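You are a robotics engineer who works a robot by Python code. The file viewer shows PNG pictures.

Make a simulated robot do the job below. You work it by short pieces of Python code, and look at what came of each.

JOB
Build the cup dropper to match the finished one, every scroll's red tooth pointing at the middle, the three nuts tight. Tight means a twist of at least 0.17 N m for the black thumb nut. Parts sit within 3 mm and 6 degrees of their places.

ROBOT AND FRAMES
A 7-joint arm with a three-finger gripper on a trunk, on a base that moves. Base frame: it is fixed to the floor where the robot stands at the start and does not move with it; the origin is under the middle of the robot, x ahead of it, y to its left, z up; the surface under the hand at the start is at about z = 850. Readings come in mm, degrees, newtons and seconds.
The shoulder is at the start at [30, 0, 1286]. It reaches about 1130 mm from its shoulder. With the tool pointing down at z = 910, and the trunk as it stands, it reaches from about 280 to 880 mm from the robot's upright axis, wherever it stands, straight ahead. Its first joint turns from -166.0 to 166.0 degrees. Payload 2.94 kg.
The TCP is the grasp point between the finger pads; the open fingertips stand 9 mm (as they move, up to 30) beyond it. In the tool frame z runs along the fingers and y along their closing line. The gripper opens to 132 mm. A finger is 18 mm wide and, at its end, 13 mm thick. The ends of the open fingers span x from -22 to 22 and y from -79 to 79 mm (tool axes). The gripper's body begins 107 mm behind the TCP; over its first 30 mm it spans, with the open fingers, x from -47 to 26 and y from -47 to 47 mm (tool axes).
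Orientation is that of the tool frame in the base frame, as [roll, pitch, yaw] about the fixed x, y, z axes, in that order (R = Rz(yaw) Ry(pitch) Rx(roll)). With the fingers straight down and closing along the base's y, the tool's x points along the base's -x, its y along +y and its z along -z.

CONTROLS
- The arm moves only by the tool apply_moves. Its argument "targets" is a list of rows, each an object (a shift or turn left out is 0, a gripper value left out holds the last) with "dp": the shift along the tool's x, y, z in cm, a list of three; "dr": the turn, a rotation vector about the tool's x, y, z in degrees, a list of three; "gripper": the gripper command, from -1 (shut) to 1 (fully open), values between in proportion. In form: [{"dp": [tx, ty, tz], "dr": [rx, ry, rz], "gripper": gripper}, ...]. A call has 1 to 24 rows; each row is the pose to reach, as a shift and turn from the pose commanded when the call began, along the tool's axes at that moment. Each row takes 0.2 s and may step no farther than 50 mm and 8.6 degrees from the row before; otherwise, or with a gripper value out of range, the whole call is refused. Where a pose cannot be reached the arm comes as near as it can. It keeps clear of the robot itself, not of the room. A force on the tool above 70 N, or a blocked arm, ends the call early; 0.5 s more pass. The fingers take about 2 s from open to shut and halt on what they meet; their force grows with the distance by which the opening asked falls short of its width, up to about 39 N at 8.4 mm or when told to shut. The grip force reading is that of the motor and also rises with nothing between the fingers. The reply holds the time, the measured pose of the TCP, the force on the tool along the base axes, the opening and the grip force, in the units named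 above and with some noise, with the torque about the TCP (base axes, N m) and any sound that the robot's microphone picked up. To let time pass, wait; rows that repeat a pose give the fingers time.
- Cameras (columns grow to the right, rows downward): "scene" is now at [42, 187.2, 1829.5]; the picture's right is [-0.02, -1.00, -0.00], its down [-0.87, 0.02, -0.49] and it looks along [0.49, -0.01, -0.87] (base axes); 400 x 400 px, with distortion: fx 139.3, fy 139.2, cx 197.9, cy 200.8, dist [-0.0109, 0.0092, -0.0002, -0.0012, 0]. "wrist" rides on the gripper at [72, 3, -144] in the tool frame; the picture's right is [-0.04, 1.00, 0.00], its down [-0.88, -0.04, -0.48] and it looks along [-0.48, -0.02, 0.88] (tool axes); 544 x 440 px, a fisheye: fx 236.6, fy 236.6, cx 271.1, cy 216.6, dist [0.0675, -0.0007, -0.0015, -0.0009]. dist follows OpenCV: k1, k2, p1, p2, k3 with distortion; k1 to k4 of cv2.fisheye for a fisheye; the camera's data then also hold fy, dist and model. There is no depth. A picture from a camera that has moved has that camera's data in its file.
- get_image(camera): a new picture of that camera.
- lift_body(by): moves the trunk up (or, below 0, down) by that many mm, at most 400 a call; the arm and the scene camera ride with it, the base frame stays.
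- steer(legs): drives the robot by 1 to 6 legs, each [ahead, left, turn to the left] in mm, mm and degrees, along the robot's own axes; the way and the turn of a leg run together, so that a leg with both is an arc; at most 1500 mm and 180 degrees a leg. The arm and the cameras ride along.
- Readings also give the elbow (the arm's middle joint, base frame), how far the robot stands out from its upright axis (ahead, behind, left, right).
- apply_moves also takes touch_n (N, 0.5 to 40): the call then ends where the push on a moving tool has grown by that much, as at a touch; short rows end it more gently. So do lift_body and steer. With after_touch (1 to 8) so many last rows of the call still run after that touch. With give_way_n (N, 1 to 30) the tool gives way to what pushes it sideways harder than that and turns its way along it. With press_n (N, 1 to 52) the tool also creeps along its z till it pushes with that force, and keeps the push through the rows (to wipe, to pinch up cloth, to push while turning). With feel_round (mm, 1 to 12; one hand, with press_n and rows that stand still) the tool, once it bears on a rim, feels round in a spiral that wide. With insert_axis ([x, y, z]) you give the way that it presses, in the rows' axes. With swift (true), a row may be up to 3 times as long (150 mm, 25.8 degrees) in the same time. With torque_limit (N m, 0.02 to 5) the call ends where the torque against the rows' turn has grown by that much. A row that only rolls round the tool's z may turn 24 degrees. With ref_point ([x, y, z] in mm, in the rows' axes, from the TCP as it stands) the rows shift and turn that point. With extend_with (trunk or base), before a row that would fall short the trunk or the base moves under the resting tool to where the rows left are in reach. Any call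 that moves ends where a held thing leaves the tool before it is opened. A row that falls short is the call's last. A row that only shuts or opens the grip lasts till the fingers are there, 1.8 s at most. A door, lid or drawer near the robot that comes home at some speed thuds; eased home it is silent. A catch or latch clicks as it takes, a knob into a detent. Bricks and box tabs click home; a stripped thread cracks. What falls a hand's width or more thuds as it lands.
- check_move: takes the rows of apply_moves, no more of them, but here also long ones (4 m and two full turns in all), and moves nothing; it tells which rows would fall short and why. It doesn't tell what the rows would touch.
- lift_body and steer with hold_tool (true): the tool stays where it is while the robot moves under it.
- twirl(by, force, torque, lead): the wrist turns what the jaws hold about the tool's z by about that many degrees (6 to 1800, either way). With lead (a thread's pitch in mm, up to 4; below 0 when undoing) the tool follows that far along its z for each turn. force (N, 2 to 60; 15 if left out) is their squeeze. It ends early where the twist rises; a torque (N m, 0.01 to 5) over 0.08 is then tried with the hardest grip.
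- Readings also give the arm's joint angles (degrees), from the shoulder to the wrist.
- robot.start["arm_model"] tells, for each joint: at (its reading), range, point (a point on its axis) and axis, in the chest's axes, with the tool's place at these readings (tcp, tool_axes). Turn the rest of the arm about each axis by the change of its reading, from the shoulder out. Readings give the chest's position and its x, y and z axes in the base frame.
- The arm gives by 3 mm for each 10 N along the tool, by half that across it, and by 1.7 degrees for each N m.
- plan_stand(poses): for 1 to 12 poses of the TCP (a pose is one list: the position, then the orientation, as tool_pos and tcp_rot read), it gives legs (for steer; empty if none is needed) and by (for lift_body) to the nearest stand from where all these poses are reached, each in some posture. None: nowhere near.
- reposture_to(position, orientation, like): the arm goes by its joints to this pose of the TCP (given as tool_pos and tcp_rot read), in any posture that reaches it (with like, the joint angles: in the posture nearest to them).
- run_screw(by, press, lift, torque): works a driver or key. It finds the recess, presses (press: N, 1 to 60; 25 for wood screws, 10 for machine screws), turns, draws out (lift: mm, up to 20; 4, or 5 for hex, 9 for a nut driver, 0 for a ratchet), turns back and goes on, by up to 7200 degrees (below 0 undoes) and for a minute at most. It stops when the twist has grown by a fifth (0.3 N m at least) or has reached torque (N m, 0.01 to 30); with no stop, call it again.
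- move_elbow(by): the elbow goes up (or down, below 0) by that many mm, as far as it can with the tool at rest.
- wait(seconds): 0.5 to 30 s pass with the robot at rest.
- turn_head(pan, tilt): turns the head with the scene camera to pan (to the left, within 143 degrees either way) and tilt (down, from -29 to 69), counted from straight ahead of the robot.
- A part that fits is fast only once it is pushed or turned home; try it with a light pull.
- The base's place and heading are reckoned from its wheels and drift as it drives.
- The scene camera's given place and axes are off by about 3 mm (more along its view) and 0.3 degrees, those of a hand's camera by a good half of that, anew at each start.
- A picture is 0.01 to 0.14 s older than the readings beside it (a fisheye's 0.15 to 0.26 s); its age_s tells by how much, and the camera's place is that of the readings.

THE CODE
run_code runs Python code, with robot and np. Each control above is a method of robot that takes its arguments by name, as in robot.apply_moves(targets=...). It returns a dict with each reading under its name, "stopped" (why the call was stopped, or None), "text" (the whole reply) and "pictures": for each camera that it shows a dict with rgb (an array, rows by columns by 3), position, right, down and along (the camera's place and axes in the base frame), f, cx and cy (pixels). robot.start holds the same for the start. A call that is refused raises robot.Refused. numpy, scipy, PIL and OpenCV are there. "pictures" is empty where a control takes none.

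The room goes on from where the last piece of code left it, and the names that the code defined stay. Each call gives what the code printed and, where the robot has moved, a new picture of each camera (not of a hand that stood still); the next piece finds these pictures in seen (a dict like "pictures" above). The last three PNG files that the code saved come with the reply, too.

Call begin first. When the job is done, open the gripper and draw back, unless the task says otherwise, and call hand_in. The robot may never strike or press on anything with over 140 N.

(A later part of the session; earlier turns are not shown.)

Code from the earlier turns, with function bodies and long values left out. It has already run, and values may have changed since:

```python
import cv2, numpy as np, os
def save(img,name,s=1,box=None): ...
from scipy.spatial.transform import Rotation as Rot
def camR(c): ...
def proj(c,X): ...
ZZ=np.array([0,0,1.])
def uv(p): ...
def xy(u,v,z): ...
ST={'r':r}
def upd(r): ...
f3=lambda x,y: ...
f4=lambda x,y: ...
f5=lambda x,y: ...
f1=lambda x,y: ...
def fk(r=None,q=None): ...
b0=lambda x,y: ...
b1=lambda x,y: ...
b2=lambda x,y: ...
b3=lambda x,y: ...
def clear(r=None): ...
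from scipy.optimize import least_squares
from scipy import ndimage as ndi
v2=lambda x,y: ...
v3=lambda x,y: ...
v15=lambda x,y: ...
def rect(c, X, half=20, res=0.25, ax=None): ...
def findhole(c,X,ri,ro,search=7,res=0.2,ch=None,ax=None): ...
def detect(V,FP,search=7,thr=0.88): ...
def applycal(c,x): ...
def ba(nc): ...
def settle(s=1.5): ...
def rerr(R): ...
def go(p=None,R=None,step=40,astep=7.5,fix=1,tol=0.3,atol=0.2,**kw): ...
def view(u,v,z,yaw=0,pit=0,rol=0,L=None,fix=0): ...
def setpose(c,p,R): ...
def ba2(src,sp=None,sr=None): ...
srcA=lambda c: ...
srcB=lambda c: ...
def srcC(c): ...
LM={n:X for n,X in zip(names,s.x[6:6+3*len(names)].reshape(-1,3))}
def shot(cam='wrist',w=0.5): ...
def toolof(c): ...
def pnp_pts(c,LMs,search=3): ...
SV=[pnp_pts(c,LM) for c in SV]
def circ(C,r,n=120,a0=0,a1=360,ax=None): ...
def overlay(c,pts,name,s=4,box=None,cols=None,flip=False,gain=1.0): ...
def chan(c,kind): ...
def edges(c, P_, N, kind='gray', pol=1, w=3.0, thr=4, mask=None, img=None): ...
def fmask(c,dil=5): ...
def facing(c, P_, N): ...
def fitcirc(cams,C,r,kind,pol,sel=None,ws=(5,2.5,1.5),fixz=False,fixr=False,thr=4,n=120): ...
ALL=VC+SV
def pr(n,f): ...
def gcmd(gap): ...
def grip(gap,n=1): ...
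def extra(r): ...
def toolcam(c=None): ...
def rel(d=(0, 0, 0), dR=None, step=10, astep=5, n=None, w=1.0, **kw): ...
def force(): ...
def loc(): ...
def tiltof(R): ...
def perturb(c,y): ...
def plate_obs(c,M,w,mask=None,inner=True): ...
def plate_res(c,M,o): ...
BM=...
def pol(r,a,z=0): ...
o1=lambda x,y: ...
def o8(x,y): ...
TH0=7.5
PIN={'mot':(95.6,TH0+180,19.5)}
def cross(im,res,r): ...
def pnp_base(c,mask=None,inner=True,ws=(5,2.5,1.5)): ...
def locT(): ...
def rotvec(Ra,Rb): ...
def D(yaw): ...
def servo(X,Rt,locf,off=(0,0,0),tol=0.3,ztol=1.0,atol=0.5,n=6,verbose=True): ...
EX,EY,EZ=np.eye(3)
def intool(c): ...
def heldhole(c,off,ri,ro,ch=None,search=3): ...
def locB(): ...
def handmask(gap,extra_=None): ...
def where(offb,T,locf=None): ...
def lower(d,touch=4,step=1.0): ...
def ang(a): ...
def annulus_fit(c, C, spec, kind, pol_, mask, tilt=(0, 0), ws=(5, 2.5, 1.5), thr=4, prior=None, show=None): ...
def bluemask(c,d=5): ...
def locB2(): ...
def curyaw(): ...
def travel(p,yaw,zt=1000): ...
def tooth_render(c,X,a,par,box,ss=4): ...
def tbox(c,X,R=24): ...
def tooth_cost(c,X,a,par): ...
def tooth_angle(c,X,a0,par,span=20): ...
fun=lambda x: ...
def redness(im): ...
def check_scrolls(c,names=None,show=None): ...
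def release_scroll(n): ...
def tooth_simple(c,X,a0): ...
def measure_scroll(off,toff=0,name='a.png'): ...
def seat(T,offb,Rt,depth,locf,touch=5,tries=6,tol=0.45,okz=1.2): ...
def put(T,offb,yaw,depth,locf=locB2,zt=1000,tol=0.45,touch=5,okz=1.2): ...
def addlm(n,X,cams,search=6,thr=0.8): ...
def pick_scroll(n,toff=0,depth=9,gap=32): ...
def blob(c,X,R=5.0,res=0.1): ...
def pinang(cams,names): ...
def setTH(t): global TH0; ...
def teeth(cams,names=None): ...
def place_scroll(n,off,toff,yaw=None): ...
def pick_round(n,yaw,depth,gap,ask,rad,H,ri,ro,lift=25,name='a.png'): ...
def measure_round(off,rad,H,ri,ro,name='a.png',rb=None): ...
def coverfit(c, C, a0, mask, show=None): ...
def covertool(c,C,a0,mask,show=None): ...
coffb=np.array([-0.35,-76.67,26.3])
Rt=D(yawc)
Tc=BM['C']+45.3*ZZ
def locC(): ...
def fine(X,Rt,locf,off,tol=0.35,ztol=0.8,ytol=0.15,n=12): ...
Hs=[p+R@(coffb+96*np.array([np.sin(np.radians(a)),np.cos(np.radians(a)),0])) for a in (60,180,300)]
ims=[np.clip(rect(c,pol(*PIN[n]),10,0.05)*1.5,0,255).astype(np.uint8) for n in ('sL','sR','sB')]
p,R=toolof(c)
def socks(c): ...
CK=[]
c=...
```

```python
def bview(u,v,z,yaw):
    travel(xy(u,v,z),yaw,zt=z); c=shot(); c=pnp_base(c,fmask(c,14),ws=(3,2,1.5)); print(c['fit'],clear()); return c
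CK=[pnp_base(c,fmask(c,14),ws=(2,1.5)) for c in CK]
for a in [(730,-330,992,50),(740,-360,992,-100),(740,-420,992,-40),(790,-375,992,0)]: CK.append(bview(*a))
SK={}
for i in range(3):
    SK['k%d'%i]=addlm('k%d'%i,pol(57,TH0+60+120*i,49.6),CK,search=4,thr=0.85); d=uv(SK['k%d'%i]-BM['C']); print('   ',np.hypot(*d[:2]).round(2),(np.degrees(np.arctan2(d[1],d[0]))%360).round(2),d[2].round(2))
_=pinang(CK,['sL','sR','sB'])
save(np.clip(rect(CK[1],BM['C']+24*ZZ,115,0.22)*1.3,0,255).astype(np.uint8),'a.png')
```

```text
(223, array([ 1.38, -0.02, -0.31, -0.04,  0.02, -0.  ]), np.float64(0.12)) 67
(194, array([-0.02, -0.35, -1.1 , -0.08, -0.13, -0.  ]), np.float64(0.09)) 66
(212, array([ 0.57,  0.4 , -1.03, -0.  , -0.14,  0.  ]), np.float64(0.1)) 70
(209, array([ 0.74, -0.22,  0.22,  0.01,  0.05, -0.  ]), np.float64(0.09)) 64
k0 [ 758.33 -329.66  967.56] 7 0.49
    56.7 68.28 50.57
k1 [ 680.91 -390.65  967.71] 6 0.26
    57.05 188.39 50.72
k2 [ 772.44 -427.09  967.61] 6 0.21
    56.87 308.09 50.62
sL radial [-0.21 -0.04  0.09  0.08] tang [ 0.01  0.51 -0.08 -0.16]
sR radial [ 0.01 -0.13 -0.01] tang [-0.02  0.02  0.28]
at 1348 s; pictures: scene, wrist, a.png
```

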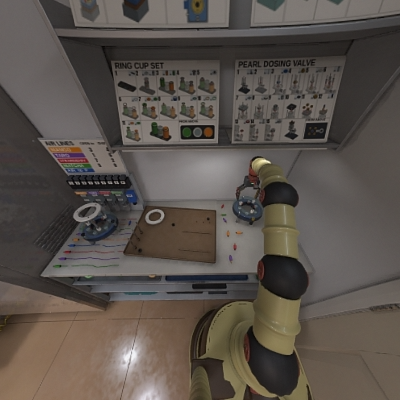

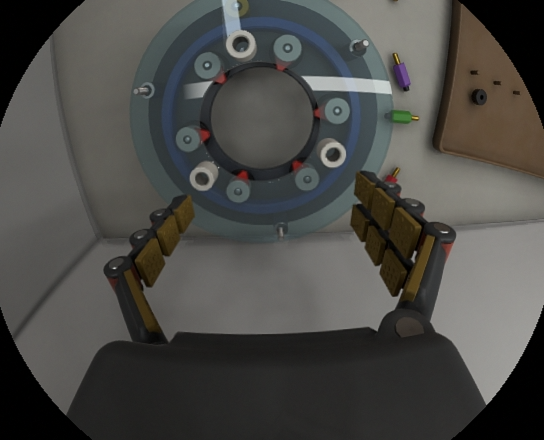

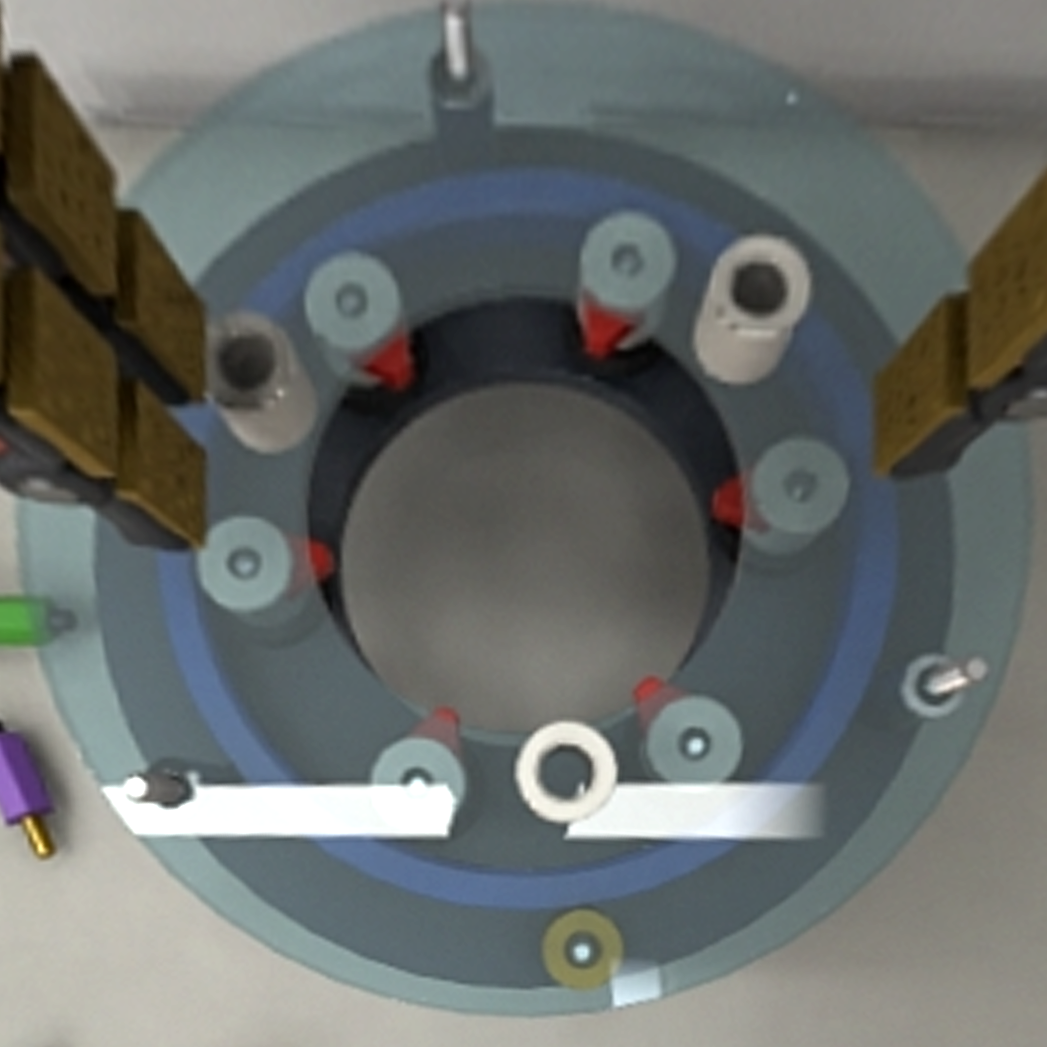

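```python
pr('nut top',fitcirc(ALL,LM['n1'],10.3,'RB',1,lambda f:f<0,ws=(2.5,1.5),n=40,thr=2))
overlay(SV[2],[circ(LM['n1'],10.3,24)[0],circ(LM['n1']-9*ZZ,10.3,24)[0],circ(LM['n1']-13.5*ZZ,7,24)[0]],'b.png',12,(218,115,268,170),flip=True,gain=2)
travel(xy(700,-250,1005),0,zt=1005)
off=pick_round('n1',0,8,32,14,10.3,9,3.2,7.5)
```

```text
nut top [645.72 153.22 866.52] 10.42 0.159 385
before [-0.05 -0.49 21.97] (4, array([-0.75, -0.15,  0.23,  0.03,  0.04, -0.02]), np.float64(0.05))
grip (19.1, 18.6)
held [-1.09  0.5  22.41] 0.29 F [ 0.1  -0.11 -0.51] gap 19.1
at 1377 s; pictures: scene, wrist, b.png, a.png
```

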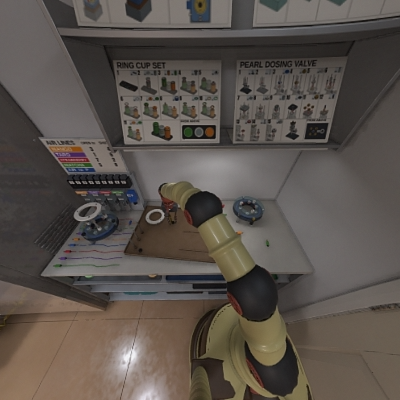

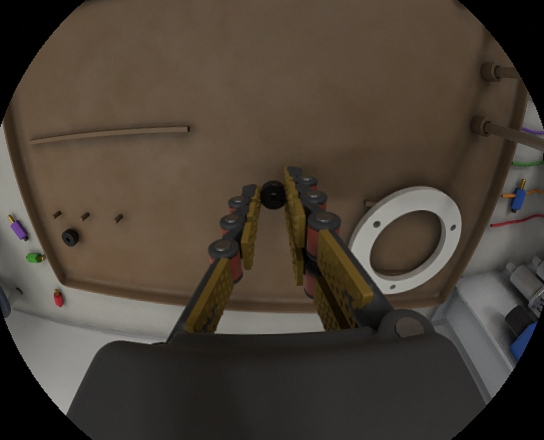

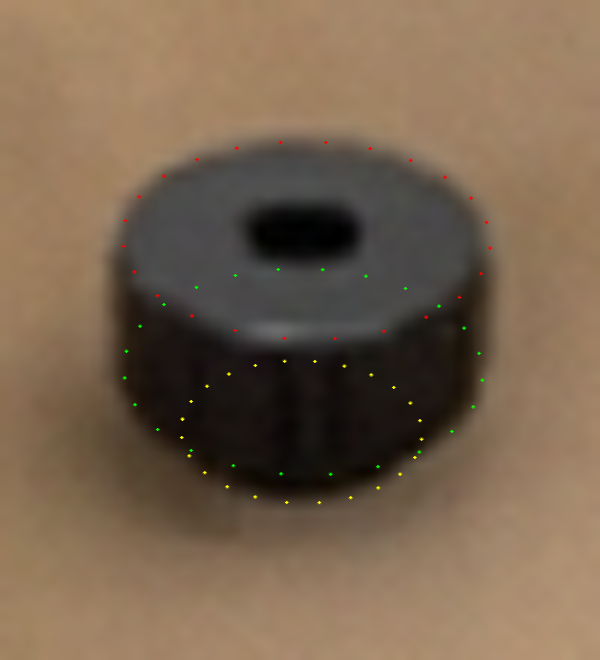

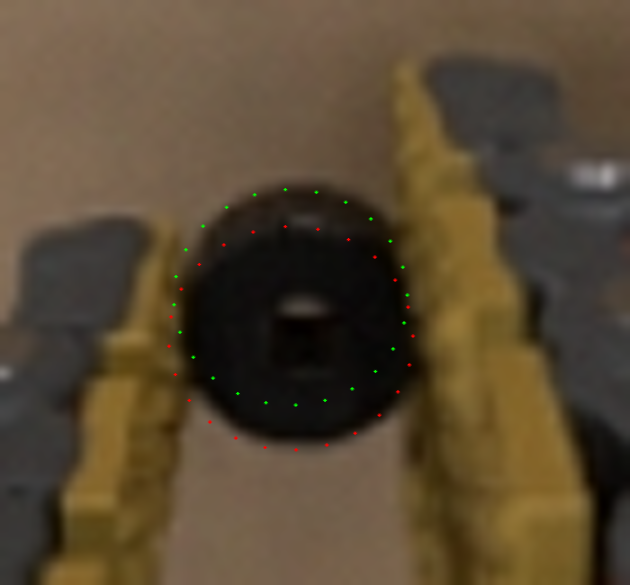

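```python
def measure_nut(off,name='a.png'):
    c=shot(); ct=intool(c); g=c['rgb'].astype(np.float32)[...,0]; o=np.array(off,float); o[1]=0.35
    for it in range(3):
        d=[]
        for sgn,dz in ((-1,0.3),(1,8.7)):
            for a in (-25,-12,0,12,25):
                N=np.array([sgn*np.cos(np.radians(a)),np.sin(np.radians(a)),0]); rs=np.arange(7.5,13.6,0.1)
                q=proj(ct,o+dz*EZ+rs[:,None]*N); v=ndi.map_coordinates(g,[q[:,1],q[:,0]],order=3)
                gr=ndi.gaussian_filter1d(v,3,order=1); d.append((N[0],N[1],1,rs[gr.argmax()]))
        d=np.array(d); s_=least_squares(lambda x:d[:,:3]@x-d[:,3],[0,0,10.3],loss='cauchy',f_scale=0.2).x
        o[0]+=s_[0]
    print('nut',o,'dy',s_[1].round(2),'r',s_[2].round(2),'gap',ST['r']['finger_gap'])
    overlay(ct,[circ(o,10.3,24,ax=(EX,EY))[0],circ(o+9*EZ,10.3,24,ax=(EX,EY))[0]],name,7,(240,160,310,225),gain=1.6)
    return o
off=measure_nut([0.2,0.35,22.2]); noffb=off+13.3*EZ
def locN():
    c=shot(); return pnp_base(c,handmask(ST['r']['finger_gap']),ws=(3.5,2,1.5))
def nut_on(n,yaw,noffb):
    T=pol(*PIN[n]); Rt=D(yaw)
    travel(T+[0,0,9]-Rt@noffb,yaw,zt=1016); print('clear',clear(),ST['r']['joint angles'])
    servo(T+[0,0,7],Rt,locN,noffb,tol=1.0,ztol=1.5,verbose=False)
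    lower(4,step=1)
    servo(T+[0,0,1.5],Rt,locN,noffb,tol=0.35,n=8)
    lower(8,touch=3,step=0.5)
    return where(noffb,T,locN)
e=nut_on('sL',150,noffb)
```

```text
nut [ 0.46  0.35 22.2 ] dy 0.16 r 10.4 gap 19.1
clear 74 [7.8, 20.9, 23.8, 75.4, 0.2, 59.3, -158.0]
   servo [-0.19 -0.2   0.51] [-0.12  0.31  0.09] 181 0.09
  > stopped in row 8: the force on the tool changed by as much as was asked; the commanded pose now lies on the row's line, as far along as the tool got
   part-target [-0.54  0.17 -2.71] F [ 0.29 -0.21 -0.23] Tq [0.01, -0.01, 0.0] gap 19.1 181
at 1397 s; pictures: scene, wrist, a.png
```

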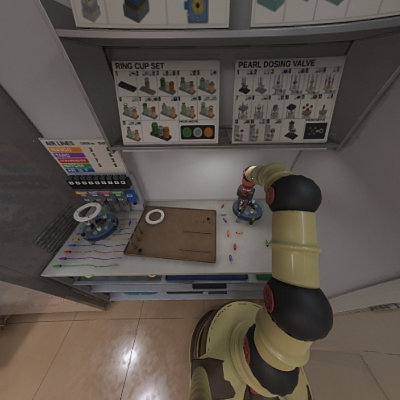

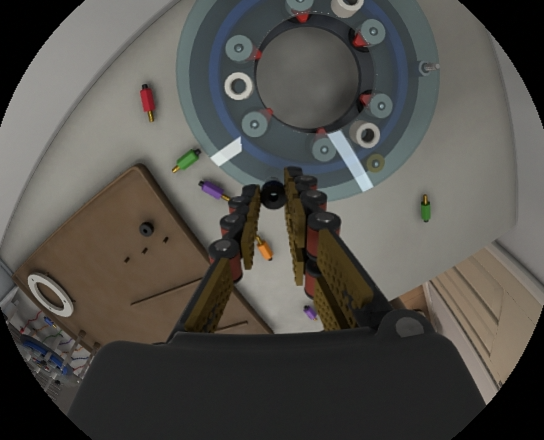

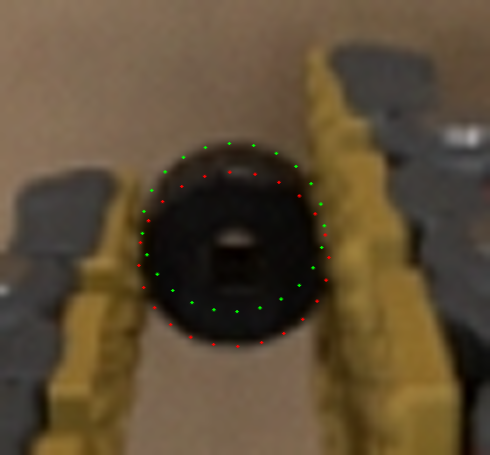

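```python
def turn(a,ref,lead=1.0,astep=7.5,dz=0,**kw):
    done=0
    while abs(a-done)>1e-6:
        b=float(np.clip(a-done,-astep*24,astep*24)); n=max(1,int(np.ceil(abs(b)/astep)))
        z=(lead*b/360+dz*b/a)/10
        r=upd(robot.apply_moves(targets=[{'dp':[0,0,z*(i+1)/n],'dr':[0,0,b*(i+1)/n]} for i in range(n)],ref_point=[float(x) for x in ref],**kw))
        e=extra(r); done+=b
        if e: print('  >',e)
        if r['stopped']: break
    settle(0.8); return r
T=pol(*PIN['sL'])
rel([0,0,-1.0]); print(force())
for k in range(3):
    r=turn(100,off,torque_limit=0.12); e=where(noffb,T,locN); print(round(curyaw(),1),ST['r']['joint angles'][6])
    if r['stopped']: break
```

```text
[1.82 1.23 0.72]
   part-target [-0.56  0.12 -3.25] F [ 2.22 -0.32 -0.43] Tq [0.0, -0.09, -0.01] gap 19.1 187
50.1 -57.8
   part-target [-0.57 -0.21 -3.59] F [ 0.04 -0.27 -0.43] Tq [-0.02, -0.01, -0.01] gap 19.1 101
-49.7 41.7
   part-target [-0.23 -0.85 -4.59] F [ 0.34  1.04 -0.21] Tq [0.0, -0.02, -0.02] gap 19.1 173
-149.9 142.1
at 1412 s; pictures: scene, wrist
```

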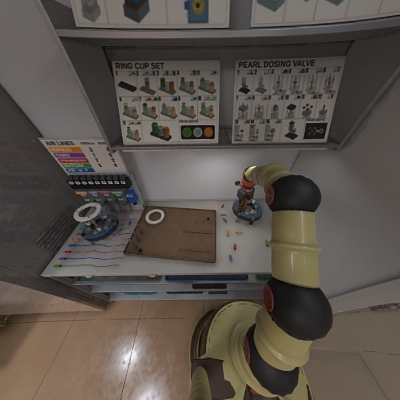

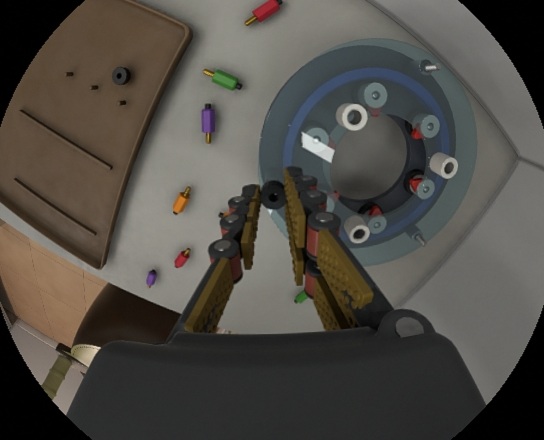

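```python
r=rel([0,0,2.0],n=8,touch_n=1.5); print(force()); e=where(noffb,T,locN)
o2=measure_nut(off)
```

```text
> stopped in row 3: the force on the tool changed by as much as was asked; the commanded pose now lies on the row's line, as far along as the tool got
[ 1.96  2.39 -0.74]
   part-target [-0.68 -0.63 -3.78] F [ 2.3   1.8  -0.96] Tq [0.08, -0.05, 0.01] gap 19.1 174
nut [ 0.45  0.35 22.2 ] dy 0.18 r 10.46 gap 19.1
at 1415 s; pictures: scene, wrist, a.png
```

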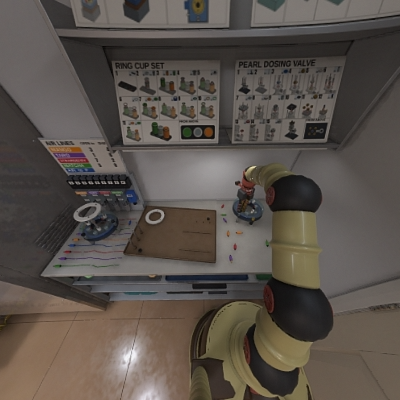

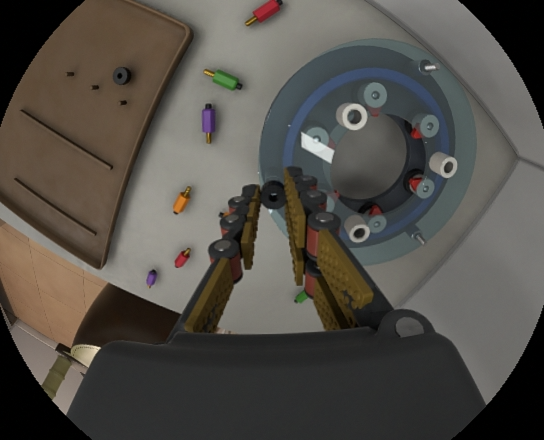

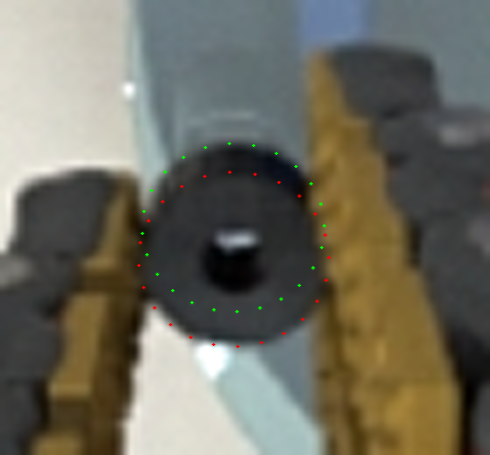

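```python
rel(xy(0.3,0.3,-0.5))
print(grip(28))
def nut_height(c,n,z0):
    # best height of the nut top on the stud axis, from its far silhouette and near lower edge
    g=c['rgb'].astype(np.float32)[...,0]; B0=pol(96,PIN[n][1],0); d=B0-c['position']; d[2]=0; d/=np.linalg.norm(d); t=np.cross(ZZ,d)
    zs=np.arange(z0-6,z0+6,0.1); out=[]
    for sgn,dz in ((1,-0.3),(-1,-8.7)):
        v=0
        for a in (-20,-10,0,10,20):
            N=sgn*np.cos(np.radians(a))*d+np.sin(np.radians(a))*t
            q=proj(c,B0+10.4*N+(zs[:,None]+dz)*ZZ); v=v+ndi.map_coordinates(g,[q[:,1],q[:,0]],order=3)
        gr=ndi.gaussian_filter1d(v,5,order=1)*sgn; out.append(zs[gr.argmax()])
    return np.round(out,1),round(float(np.mean(out)),1)
c=locN(); print('nut top',nut_height(c,'sL',54.5))
turn(-210,(0,0,0),lead=0,astep=8); print(curyaw())
gz=np.array([0,0.2,22.2])
c=servo(pol(96,PIN['sL'][1],54.0),D(60),locN,gz,tol=0.4); print('nut top',nut_height(c,'sL',54.5))
r=upd(robot.twirl(by=720,force=12,torque=0.06,lead=1.0)); print(r['text']); settle()
c=locN(); print('nut top',nut_height(c,'sL',52.5),uv(toolof(c)[0]-pol(96,PIN['sL'][1],0)),curyaw(),c['fit'])
save(c['rgb'],'a.png',7,(235,155,315,230))
```

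```text
(27.5, 0.1)
nut top (array([50.2, 49.9]), 50.1)
60.20000000000001
   servo [ 1.45 -0.78 -0.23] [ 0.06 -0.08 -0.21] 188 0.09
   servo [-1.   -0.36  0.39] [ 0.08 -0.05 -0.21] 188 0.07
   servo [-0.16  0.49 -0.11] [ 0.04 -0.09 -0.22] 186 0.09
   servo [-0.34  0.23 -0.39] [ 0.04 -0.08 -0.22] 185 0.09
   servo [-0.32  0.23 -0.35] [ 0.05 -0.08 -0.22] 185 0.08
nut top (array([50.1, 49.6]), 49.9)
t: 1470.8
tool_pos: [732.8, -127.1, 990.5]
tcp_rot: [179.9, 0.0, 74.4]
wrist_force: [-0.6, 0.5, 0.2]
mean force: [-0.27, -0.25, -0.1]
ft_torque: [0.03, -0.01, 0.03]
finger_gap: 29.5
grasp_force: 0.0
joint angles: [7.7, 21.6, 24.5, 75.5, 0.0, 58.0, 112.2]
elbow: [354.1, -173.1, 1444.0]
trunk travel left (down, up): [-176.0, 364.0]
robot x, y, heading: [53.9, -206.1, 14.2]
stands out: [738.0, 283.0, 273.0, 270.0]
chest position: [61.1, -207.9, 1111.8]
chest axes: [[0.9692, 0.2463, -0.0054], [-0.2463, 0.9692, -0.0003], [0.0051, 0.0016, 1.0]]
head pan, tilt: [-0.1, 44.9]
stops so far: 1
fingers rolled: 720.0
strokes: 5
nut top (array([48.7, 47.8]), 48.3) [-0.13 -0.47 73.33] -120.10000000000001 (143, array([ 0.51,  0.07, -0.28, -0.08, -0.  ,  0.01]), np.float64(0.1))
at 1473 s; pictures: scene, wrist, a.png
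```

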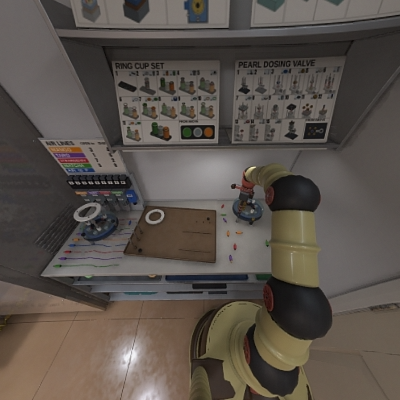

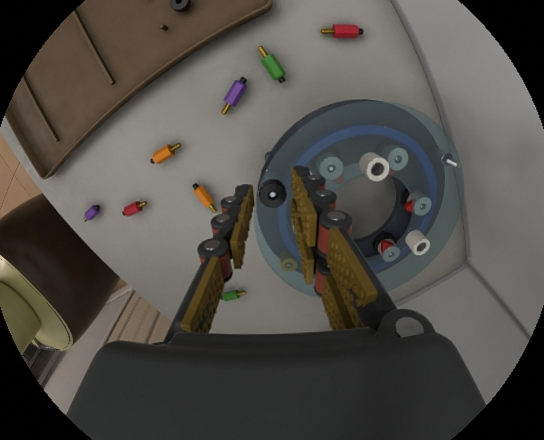

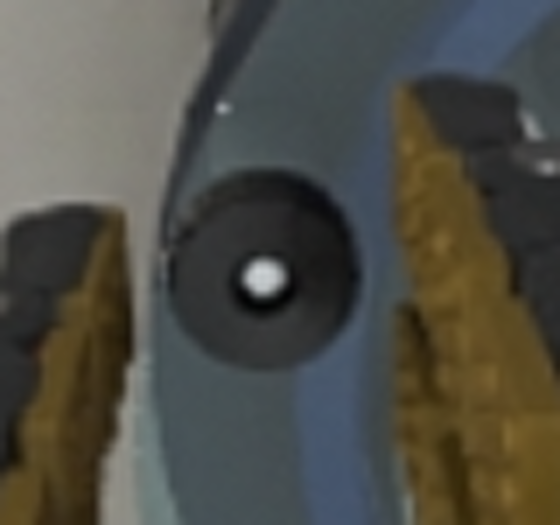

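```python
turn(-180,(0,0,0),lead=0,astep=8)
c=servo(pol(96,PIN['sL'][1],48.3),D(60),locN,gz,tol=0.4,verbose=False); print('nut top',nut_height(c,'sL',48))
r=upd(robot.twirl(by=1440,force=12,torque=0.06,lead=1.0)); print(extra(r),r['stopped']); settle()
c=locN(); print('nut top',nut_height(c,'sL',46.5),uv(toolof(c)[0]-pol(96,PIN['sL'][1],0)),curyaw(),c['fit'])
save(c['rgb'],'a.png',7,(235,155,315,230))
```

```text
nut top (array([47.4, 47.4]), 47.4)
fingers rolled: 299.0 | strokes: 4 | stopped: the twist at the wrist rose to the torque asked for the twist at the wrist rose to the torque asked for
nut top (array([46.9, 47.3]), 47.1) [ 0.13 -0.19 69.6 ] -25.100000000000012 (112, array([ 0.82, -0.87,  0.11,  0.09,  0.01, -0.  ]), np.float64(0.1))
at 1508 s; pictures: scene, wrist, a.png
```

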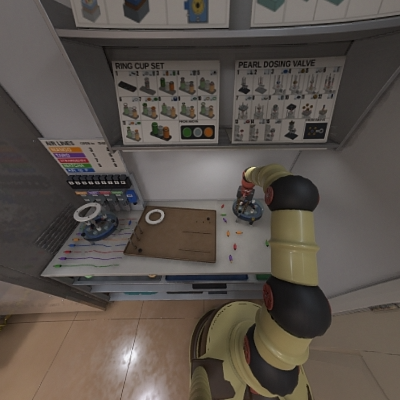

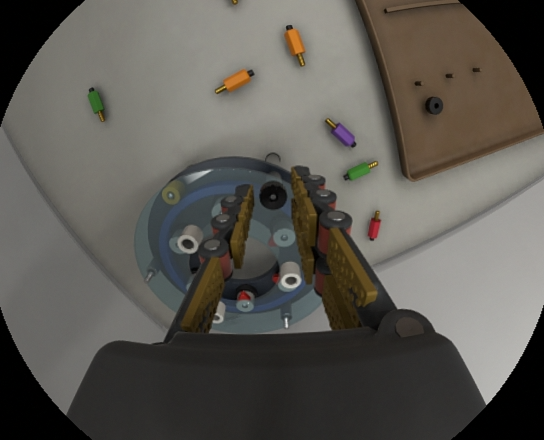

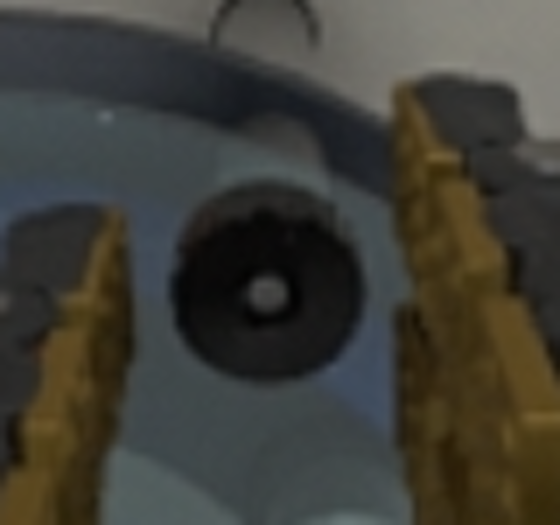

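```python
def tq(n=6):
    v=[];f=[]
    for i in range(n): r=settle(0.5); v.append(r['ft_torque']); f.append(force())
    return np.mean(v,0),np.mean(f,0)
def tighten(goal=0.25,maxdeg=90,step=3):
    t0,_=tq(10); print('zero',t0.round(3)); print('grip',grip(0)); t,F=tq(4); print('gripped',(t-t0).round(3),F); a=0
    while a<maxdeg:
        turn(step,(0,0.3,22),lead=1.0,astep=1.0,torque_limit=0.2); a+=step
        t,F=tq(5); m=t[2]-t0[2]; print(a,round(m,3),F,ST['r']['finger_gap'],round(curyaw(),1))
        if m>goal: 
            t,F=tq(10); print('final',round(t[2]-t0[2],3)); return a
    return None
tighten(0.24,maxdeg=30)
```

```text
zero [ 0.  0. -0.]
grip (19.2, 39.0)
gripped [-0.01 -0.04  0.03] [ 2.39  1.33 -0.04]
3 -0.011 [-1.4   1.57  0.02] 19.2 -28.1
6 0.007 [1.26 2.89 1.28] 19.2 -31.1
9 0.025 [-0.8  -0.87  0.13] 19.2 -34.2
12 0.037 [-0.72 -1.04 -0.07] 19.2 -37.2
15 0.019 [-0.43 -3.17 -0.2 ] 19.2 -40.1
18 -0.007 [ 0.11 -3.05  0.04] 19.2 -42.9
21 0.027 [ 3.11  0.08 -2.31] 19.2 -46.0
24 0.021 [ 1.9  -2.49 -0.13] 19.2 -49.2
27 0.005 [ 0.18 -2.83 -2.61] 19.2 -52.2
30 0.015 [-1.21 -0.73 -3.51] 19.2 -55.1
at 1561 s; pictures: scene, wrist
```

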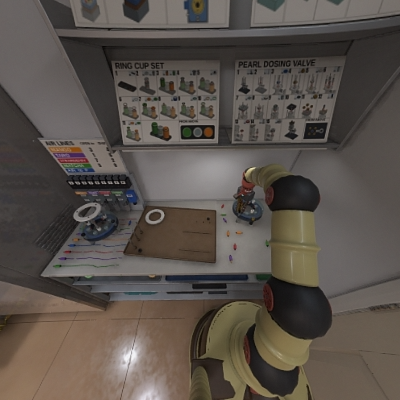

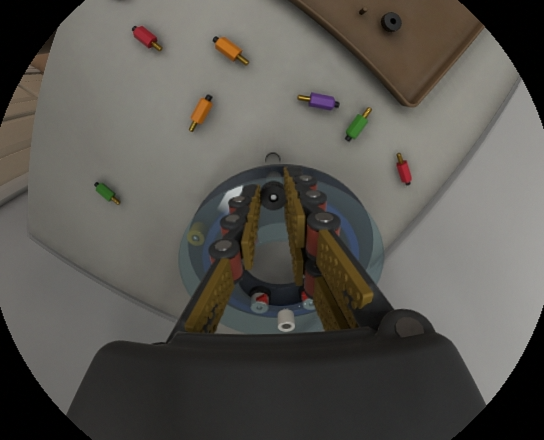

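```python
rel([0,0,-0.6])
for k in range(4):
    r=turn(24,(0,0.3,22),lead=1.0,astep=2.0,torque_limit=0.12); t,F=tq(4)
    print(round(curyaw(),1),'at end',r['ft_torque'],'rest',t.round(3),F)
    if r['stopped']: break
```

```text
-78.8 at end [-0.02, -0.04, 0.09] rest [ 0.03 -0.04  0.01] [-1.03 -0.53 -0.12]
  > stopped in row 2: the torque grew by the amount asked; the commanded pose is now the measured one
-79.2 at end [0.01, 0.0, -0.1] rest [ 0.01 -0.03  0.01] [-0.77 -0.78  0.07]
at 1573 s; pictures: scene, wrist
```

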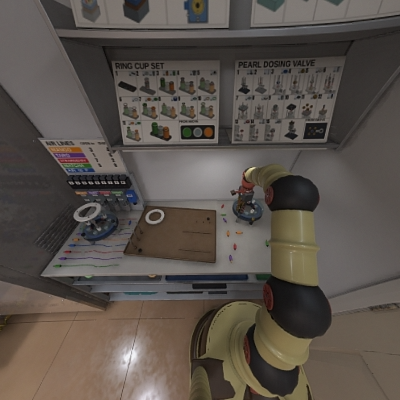

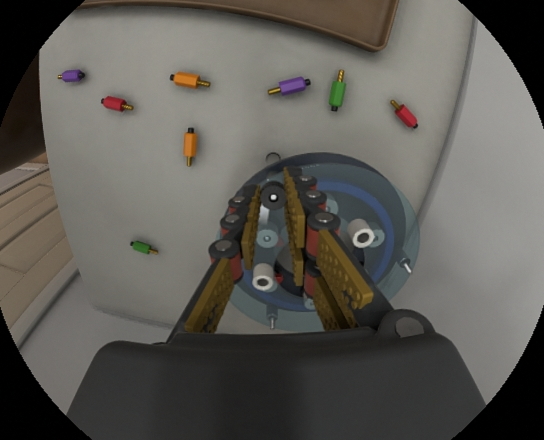

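```python
def tstep(lim,a=24,astep=2.0):
    y0=curyaw(); r=turn(a,(0,0.3,22),lead=1.0,astep=astep,torque_limit=lim)
    print('limit',lim,'turned',round(y0-curyaw(),1),'yaw',round(curyaw(),1),'at end',r['ft_torque'],r['wrist_force'],'rest',ST['r']['ft_torque'],force(),'stopped' if r['stopped'] else 'no stop'); return bool(r['stopped'])
for lim in (0.17,0.21,0.25):
    for k in range(4):
        if curyaw()<-150: break
        if tstep(lim): break
c=locN(); print(c['fit']); _=pinang([c],['sR','sB']); print([uv(findhole(c,SK[k],5.2,8,4)[0]-SK[k]) for k in SK if findhole(c,SK[k],5.2,8,4)[1]>0.85])
```

```text
limit 0.17 turned 24.2 yaw -103.4 at end [0.05, -0.03, 0.22] [-1.4, 1.6, 1.1] rest [0.06, -0.06, -0.01] [-1.82  1.56  1.45] no stop
limit 0.17 turned 24.0 yaw -127.4 at end [0.0, 0.01, 0.23] [2.8, 2.0, 1.8] rest [-0.01, -0.05, 0.07] [2.07 2.32 1.52] no stop
  > stopped in row 12: the torque grew by the amount asked; the commanded pose is now the measured one
limit 0.17 turned 22.1 yaw -149.5 at end [-0.02, 0.02, -0.12] [0.5, -0.7, 0.1] rest [0.05, 0.08, -0.02] [-0.2  -1.02 -0.03] stopped
  > stopped in row 3: the torque grew by the amount asked; the commanded pose is now the measured one
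limit 0.21 turned 1.1 yaw -150.6 at end [0.01, -0.09, -0.11] [-1.2, -0.5, -0.6] rest [0.03, 0.02, -0.02] [-0.48 -0.84  0.2 ] stopped
(173, array([ 1.52,  0.05, -0.82, -0.04, -0.02,  0.01]), np.float64(0.07))
[array([-0.19, -0.37,  0.  ]), array([-0.33,  0.06,  0.  ]), array([-0.52, -0.53,  0.  ])]
at 1588 s; pictures: scene, wrist
```

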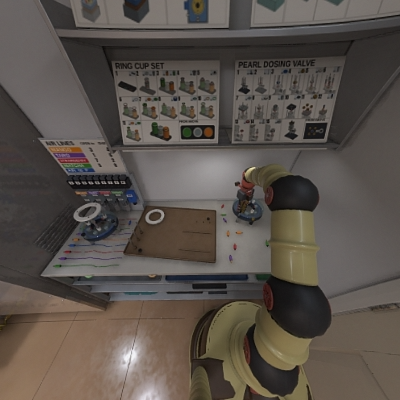

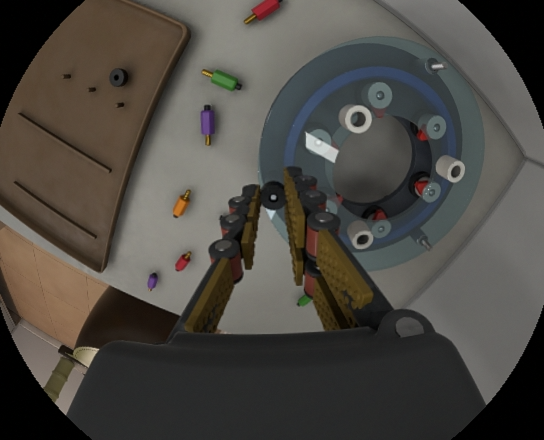

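```python
def sample(n=4,a=4,rows=2):
    out=[]
    for k in range(n):
        t0=ST['r']['t']
        r=upd(robot.apply_moves(targets=[{'dr':[0,0,a*(i+1)/rows]} for i in range(rows)],torque_limit=0.42))
        out.append(r['ft_torque'][2]); print(round(r['t']-t0,1),r['ft_torque'],r['wrist_force'],round(curyaw(),1),extra(r))
        if r['stopped']: break
    return out
sample(4); print(tq(4))
```

```text
0.7 [0.0, -0.03, 0.22] [-0.7, -1.0, 1.5] -154.0 
0.7 [-0.04, -0.05, 0.22] [2.6, -1.5, -0.7] -158.1 
0.7 [0.04, -0.08, 0.21] [-1.0, 1.4, -0.4] -162.0 
1.2 [-0.1, 0.08, 0.09] [1.0, -0.9, 3.4] -166.1 
(array([0.04, 0.01, 0.04]), array([ 1.43, -0.37,  3.34]))
at 1594 s; pictures: scene, wrist
```

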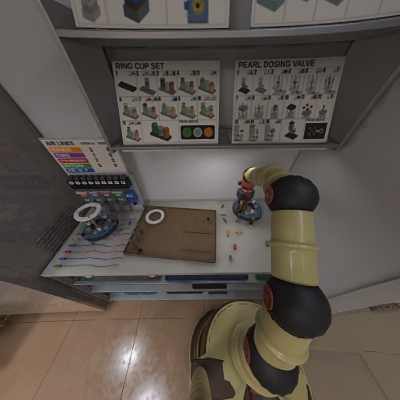

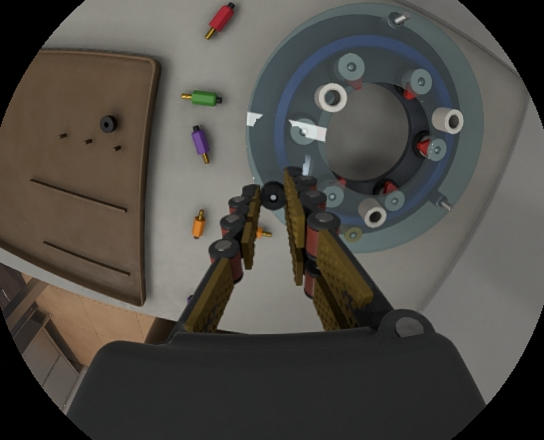

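```python
grip(28); turn(-150,(0,0,0),lead=0,astep=8)
c=servo(pol(96,PIN['sL'][1],46.5),D(-16),locN,np.array([0,0.2,21.0]),tol=0.4,verbose=False)
def avgshot(n=4):
    cs_=[shot() for i in range(n)]; c=dict(cs_[0]); c['rgb']=np.mean([k['rgb'] for k in cs_],0); return c
def nutpic(c):
    im=c['rgb'][176:216,254:294]; im=np.clip((im/70.)**0.8*255,0,255).astype(np.uint8); return cv2.resize(im,None,fx=9,fy=9,interpolation=cv2.INTER_CUBIC)
print(grip(0)); ims=[nutpic(avgshot())]
for k in range(3):
    sample(1,5,2); ims.append(nutpic(avgshot()))
save(np.hstack(ims),'a.png')
```

```text
(19.6, 39.0)
0.7 [0.01, -0.07, 0.24] [4.0, 1.5, 1.3] -20.5 
0.8 [-0.03, -0.16, 0.18] [6.4, 0.9, -0.2] -25.4 
0.8 [0.03, -0.07, 0.22] [2.0, 2.2, 1.4] -30.6
at 1622 s; pictures: scene, wrist, a.png
```

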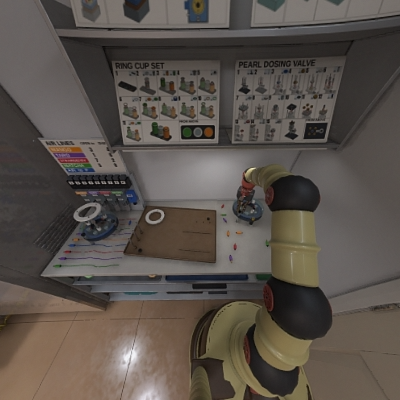

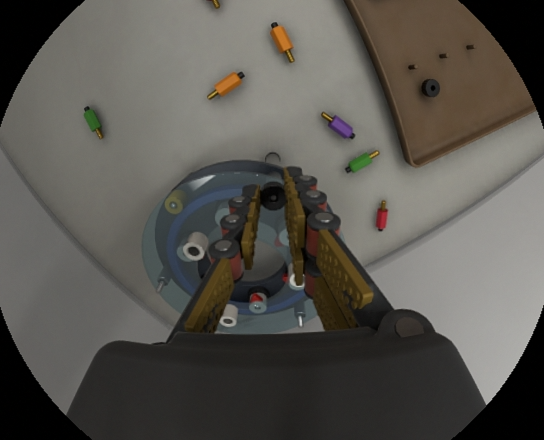

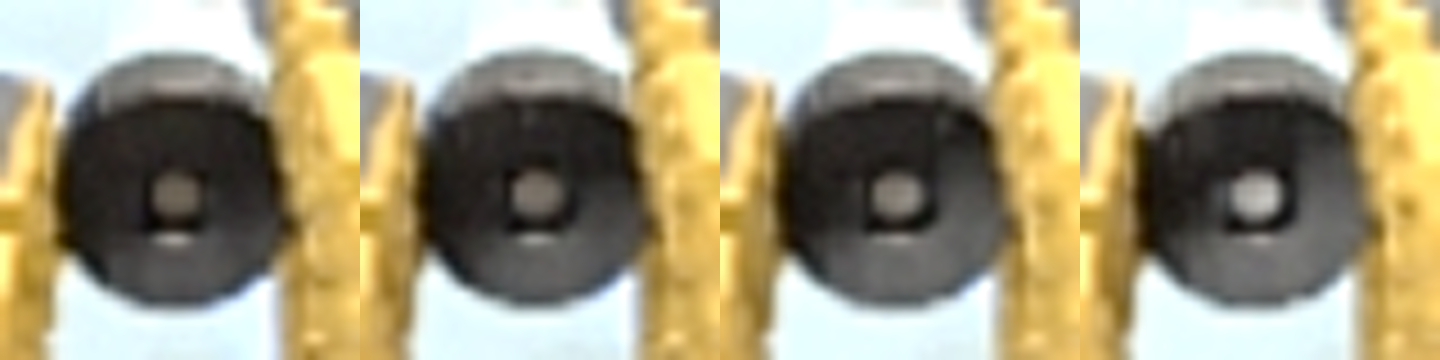

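```python
rel(np.r_[force()[:2]*0.12,0])
for lim in (0.32,0.27,0.22):
    settle(1.5)
    if tstep(lim,a=8,astep=2.0): break
```

```text
limit 0.32 turned 7.8 yaw -38.8 at end [0.05, -0.05, 0.25] [0.7, -0.3, 0.6] rest [0.04, 0.0, 0.12] [-0.22  0.73 -0.1 ] no stop
  > stopped in row 4: the torque grew by the amount asked; the commanded pose is now the measured one
limit 0.27 turned 5.6 yaw -44.6 at end [-0.02, 0.02, -0.14] [-1.6, -2.1, 0.4] rest [-0.08, 0.06, 0.01] [-0.12 -0.9  -0.12] stopped
at 1631 s; pictures: scene, wrist
```

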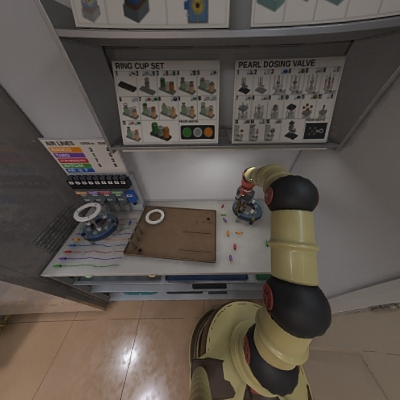

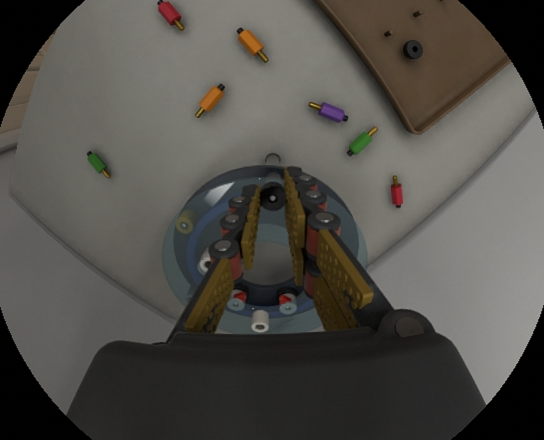

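```python
sample(1,4,2); grip(30); c=locN(); print('nut top',nut_height(c,'sL',46.5))
rel([0,0,25],step=5,touch_n=4); grip(100)
def rebase(views=((740,-382,998,0),(735,-350,998,60),(740,-380,998,-70))):
    global BM
    cams=[bview(*a) for a in views]
    sh=np.mean([c['fit'][1][:3] for c in cams],0); print('mean shift',uv(sh))
    o=pinang(cams,['sL','sR','sB'])
    for k in SK:
        X=addlm(k,SK[k],cams,search=4,thr=0.85); d=uv(X-BM['C']); print('   ',k,np.hypot(*d[:2]).round(2),((np.degrees(np.arctan2(d[1],d[0]))-TH0)%120).round(2),d[2].round(2))
    return cams
CK=rebase()
```

```text
0.8 [-0.09, 0.04, 0.21] [-1.1, -0.3, 2.5] -48.3 
nut top (array([47.5, 46.7]), 47.1)
(198, array([ 0.46, -0.13, -0.63, -0.01, -0.15, -0.  ]), np.float64(0.09)) 63
(210, array([ 0.91, -0.09, -0.37,  0.09, -0.08, -0.  ]), np.float64(0.12)) 62
(191, array([-0.07, -0.08, -0.2 , -0.04,  0.  , -0.  ]), np.float64(0.09)) 63
mean shift [ 0.39 -0.21 -0.4 ]
sL radial [ 0.3  -0.24] tang [-0.14  0.09]
sR radial [-0.1] tang [-0.29]
k0 [ 757.98 -329.84  967.26] 2 0.28
    k0 56.4 60.61 50.27
k1 [ 679.88 -390.47  966.92] 2 0.21
    k1 58.04 60.13 49.93
k2 [ 771.47 -427.37  967.63] 3 0.28
    k2 56.5 59.21 50.63
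at 1652 s; pictures: scene, wrist
```

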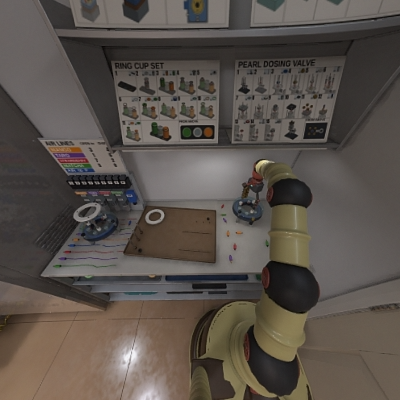

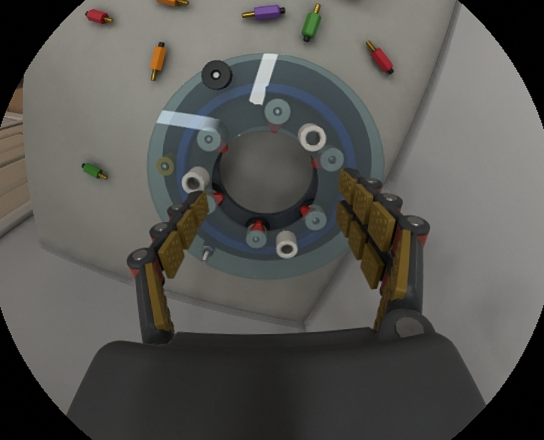

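```python
def pnp_pts(c,LMs,search=3):
    o=detect([c],LMs,search=search,thr=0.85)
    if len(o)<1: print('no pts'); return c
    X=np.array([LMs[a[0]] for a in o]); px=np.array([a[2] for a in o]); p,R=c['position'],camR(c)
    mk=lambda y:setpose(c,p+y[:3],Rot.from_rotvec(np.radians(y[3:])).as_matrix()@R)
    s=least_squares(lambda y:np.r_[(proj(mk(y),X)-px).ravel(),y[:3]*0.12/0.6,y[3:]*0.12/0.07],np.zeros(6),loss='soft_l1',f_scale=0.3)
    d=mk(s.x); d['fit']=(len(o),s.x.round(2),np.abs(s.fun[:-6]).mean().round(2)); return d
travel(xy(720,-250,1008),0,zt=1008)
off=pick_round('n2',0,8,30,14,10.3,9,3.2,7.5,name='b.png')
off=measure_nut([0,0.35,off[2]]); noffb=off+13.3*EZ
```

```text
no pts
no pts
before [ 0.14  0.54 21.16] (1, array([ 0.48, -0.85,  0.13, -0.03, -0.02, -0.01]), np.float64(0.02))
grip (19.2, 21.9)
no pts
held [-1.43  0.68 21.08] 0.51 F [-0.1  -0.24  0.36] gap 19.2
nut [-0.35  0.35 21.08] dy 0.01 r 10.52 gap 19.2
at 1686 s; pictures: scene, wrist, b.png, a.png
```

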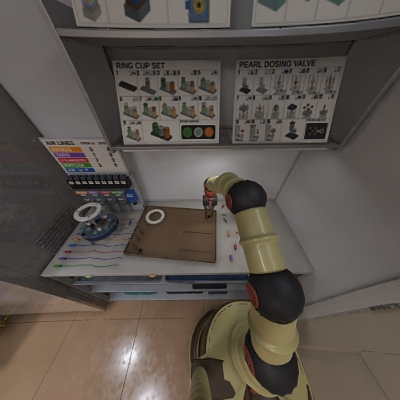

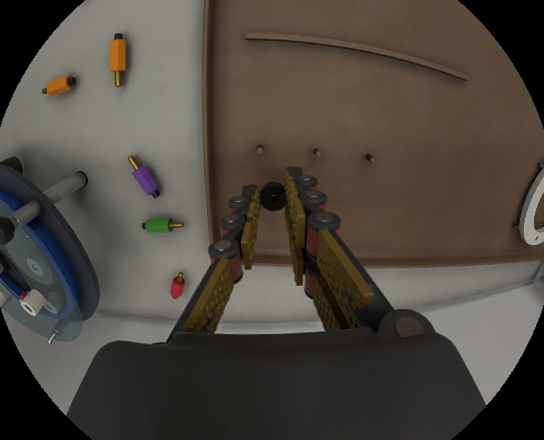

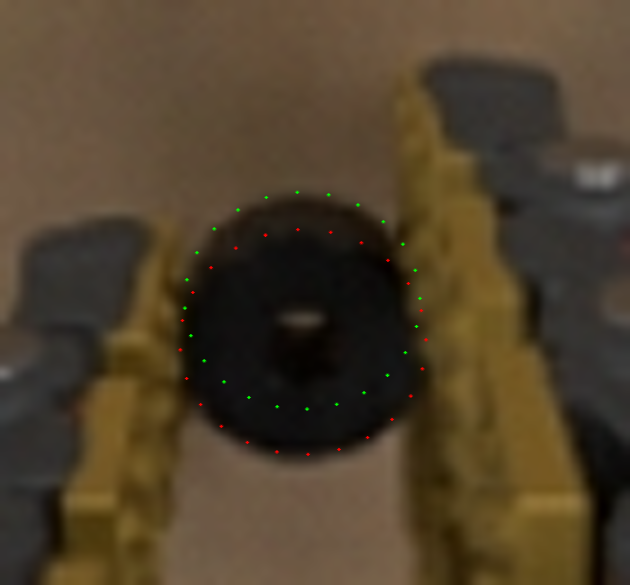

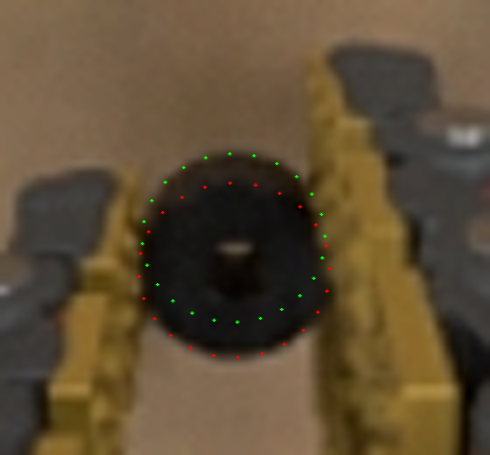

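```python
T=pol(*PIN['sR'])
e=nut_on('sR',-112,noffb)
for k in range(2):
    if e[2]>-7.5:
        F=force(); d=xy(-e[0]*0.6,-e[1]*0.6,0); rel(d); lower(min(8,e[2]+10),touch=3,step=0.5); e=where(noffb,T,locN)
```

```text
clear 71 [20.6, 31.5, 19.3, 63.8, -0.1, 65.3, 91.3]
   servo [ 0.28 -0.16 -3.36] [ 0.19 -0.17 -0.01] 174 0.09
   servo [ 1.03 -0.05  0.73] [ 0.14 -0.21 -0.01] 175 0.11
   servo [ 0.69  0.85 -0.48] [ 0.26 -0.22 -0.04] 173 0.1
   servo [-0.49  0.02  0.64] [ 0.16 -0.19 -0.07] 173 0.08
   servo [-0.48 -0.03  0.56] [ 0.2  -0.16 -0.07] 174 0.1
   servo [ 0.25 -1.05 -0.56] [ 0.26 -0.23 -0.04] 171 0.09
   servo [-0.03  0.07 -0.51] [ 0.21 -0.23 -0.07] 175 0.1
   part-target [ 0.6   0.06 -6.68] F [-1.16 -1.27 -0.05] Tq [-0.03, 0.05, -0.01] gap 19.2 172
  > stopped in row 7: the force on the tool changed by as much as was asked; the commanded pose now lies on the row's line, as far along as the tool got
   part-target [ 0.14 -0.17 -9.64] F [-0.86  0.39 -0.16] Tq [0.05, 0.06, -0.03] gap 19.2 171
at 1718 s; pictures: scene, wrist
```

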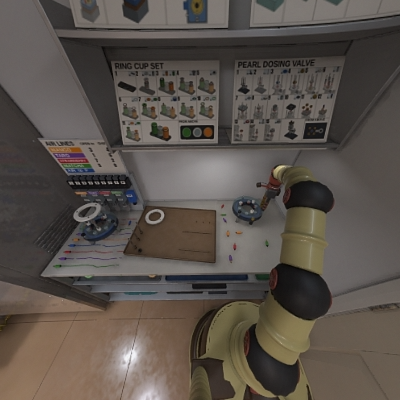

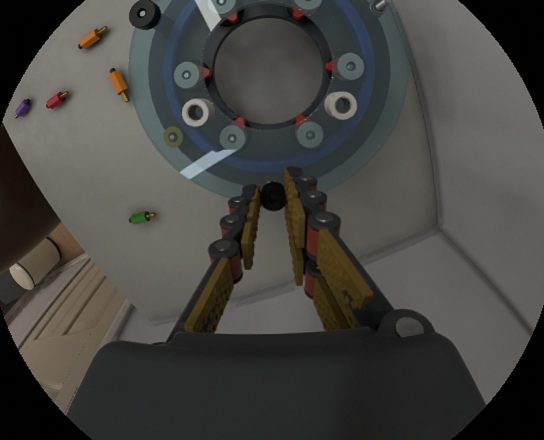

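```python
def roll(a,dz=0,astep=20,**kw):
    n=max(1,int(np.ceil(abs(a)/astep))); assert n<=24
    r=upd(robot.apply_moves(targets=[{'dp':[0,0,dz/10*(i+1)/n],'dr':[0,0,a*(i+1)/n]} for i in range(n)],**kw)); e=extra(r)
    if e: print('  >',e)
    return r
def regrip(n,ztop,yaw):
    grip(29); roll(curyaw()-yaw); settle(0.8)
    c=servo(pol(96,PIN[n][1],ztop),D(yaw),locN,np.array([0,0.25,21.5]),tol=0.4,n=5,verbose=False); h=nut_height(c,n,ztop)
    g=grip(0); print('regrip top',h,g,force()); return h[1]
def rundown(n,ztop,y0,y1,maxs=8):
    tot=0
    for k in range(maxs):
        regrip(n,ztop,y0)
        r=turn(y0-y1,(0,0.3,21.5),lead=1.0,astep=7.5,torque_limit=0.13); a=y0-curyaw(); tot+=a; ztop=max(46.6,ztop-a/360)
        print('stroke',round(a),'total',round(tot),r['ft_torque'],force())
        if r['stopped']: return True
    return False
# first a short turn while still holding, to catch the thread
rel([0,0,-0.5]); r=turn(50,off,torque_limit=0.13); print(force())
rundown('sR',49.0,100,-100)
```

```text
[-1.45  1.92  0.14]
regrip top (array([49.7, 49.6]), 49.7) (19.1, 38.6) [-0.06 -0.29 -0.2 ]
stroke 200 total 200 [-0.01, -0.07, 0.02] [-4.3  -0.28  0.37]
regrip top (array([49.1, 48.9]), 49.0) (19.3, 39.3) [ 0.02 -0.29  0.03]
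stroke 200 total 400 [0.0, -0.07, 0.02] [-1.51 -0.28  2.66]
regrip top (array([48.4, 48.7]), 48.5) (19.0, 39.0) [-0.6  -0.96 -0.13]
stroke 200 total 600 [0.05, -0.11, 0.01] [-4.58 -0.9   0.66]
regrip top (array([47.9, 47.9]), 47.9) (19.3, 39.1) [-0.36 -0.16  0.16]
stroke 200 total 800 [-0.1, 0.14, 0.02] [-4.41 -0.31  0.14]
regrip top (array([47.4, 47.3]), 47.3) (19.1, 38.7) [0.47 0.35 1.1 ]
stroke 200 total 1000 [0.08, -0.09, 0.07] [-0.94 -0.24  0.06]
regrip top (array([46.6, 46.5]), 46.6) (19.2, 38.6) [0.23 0.11 0.23]
  > stopped in row 6: the torque grew by the amount asked; the commanded pose is now the measured one
stroke 40 total 1040 [-0.03, 0.01, -0.09] [-1.19  0.31  0.13]
at 1833 s; pictures: scene, wrist
```

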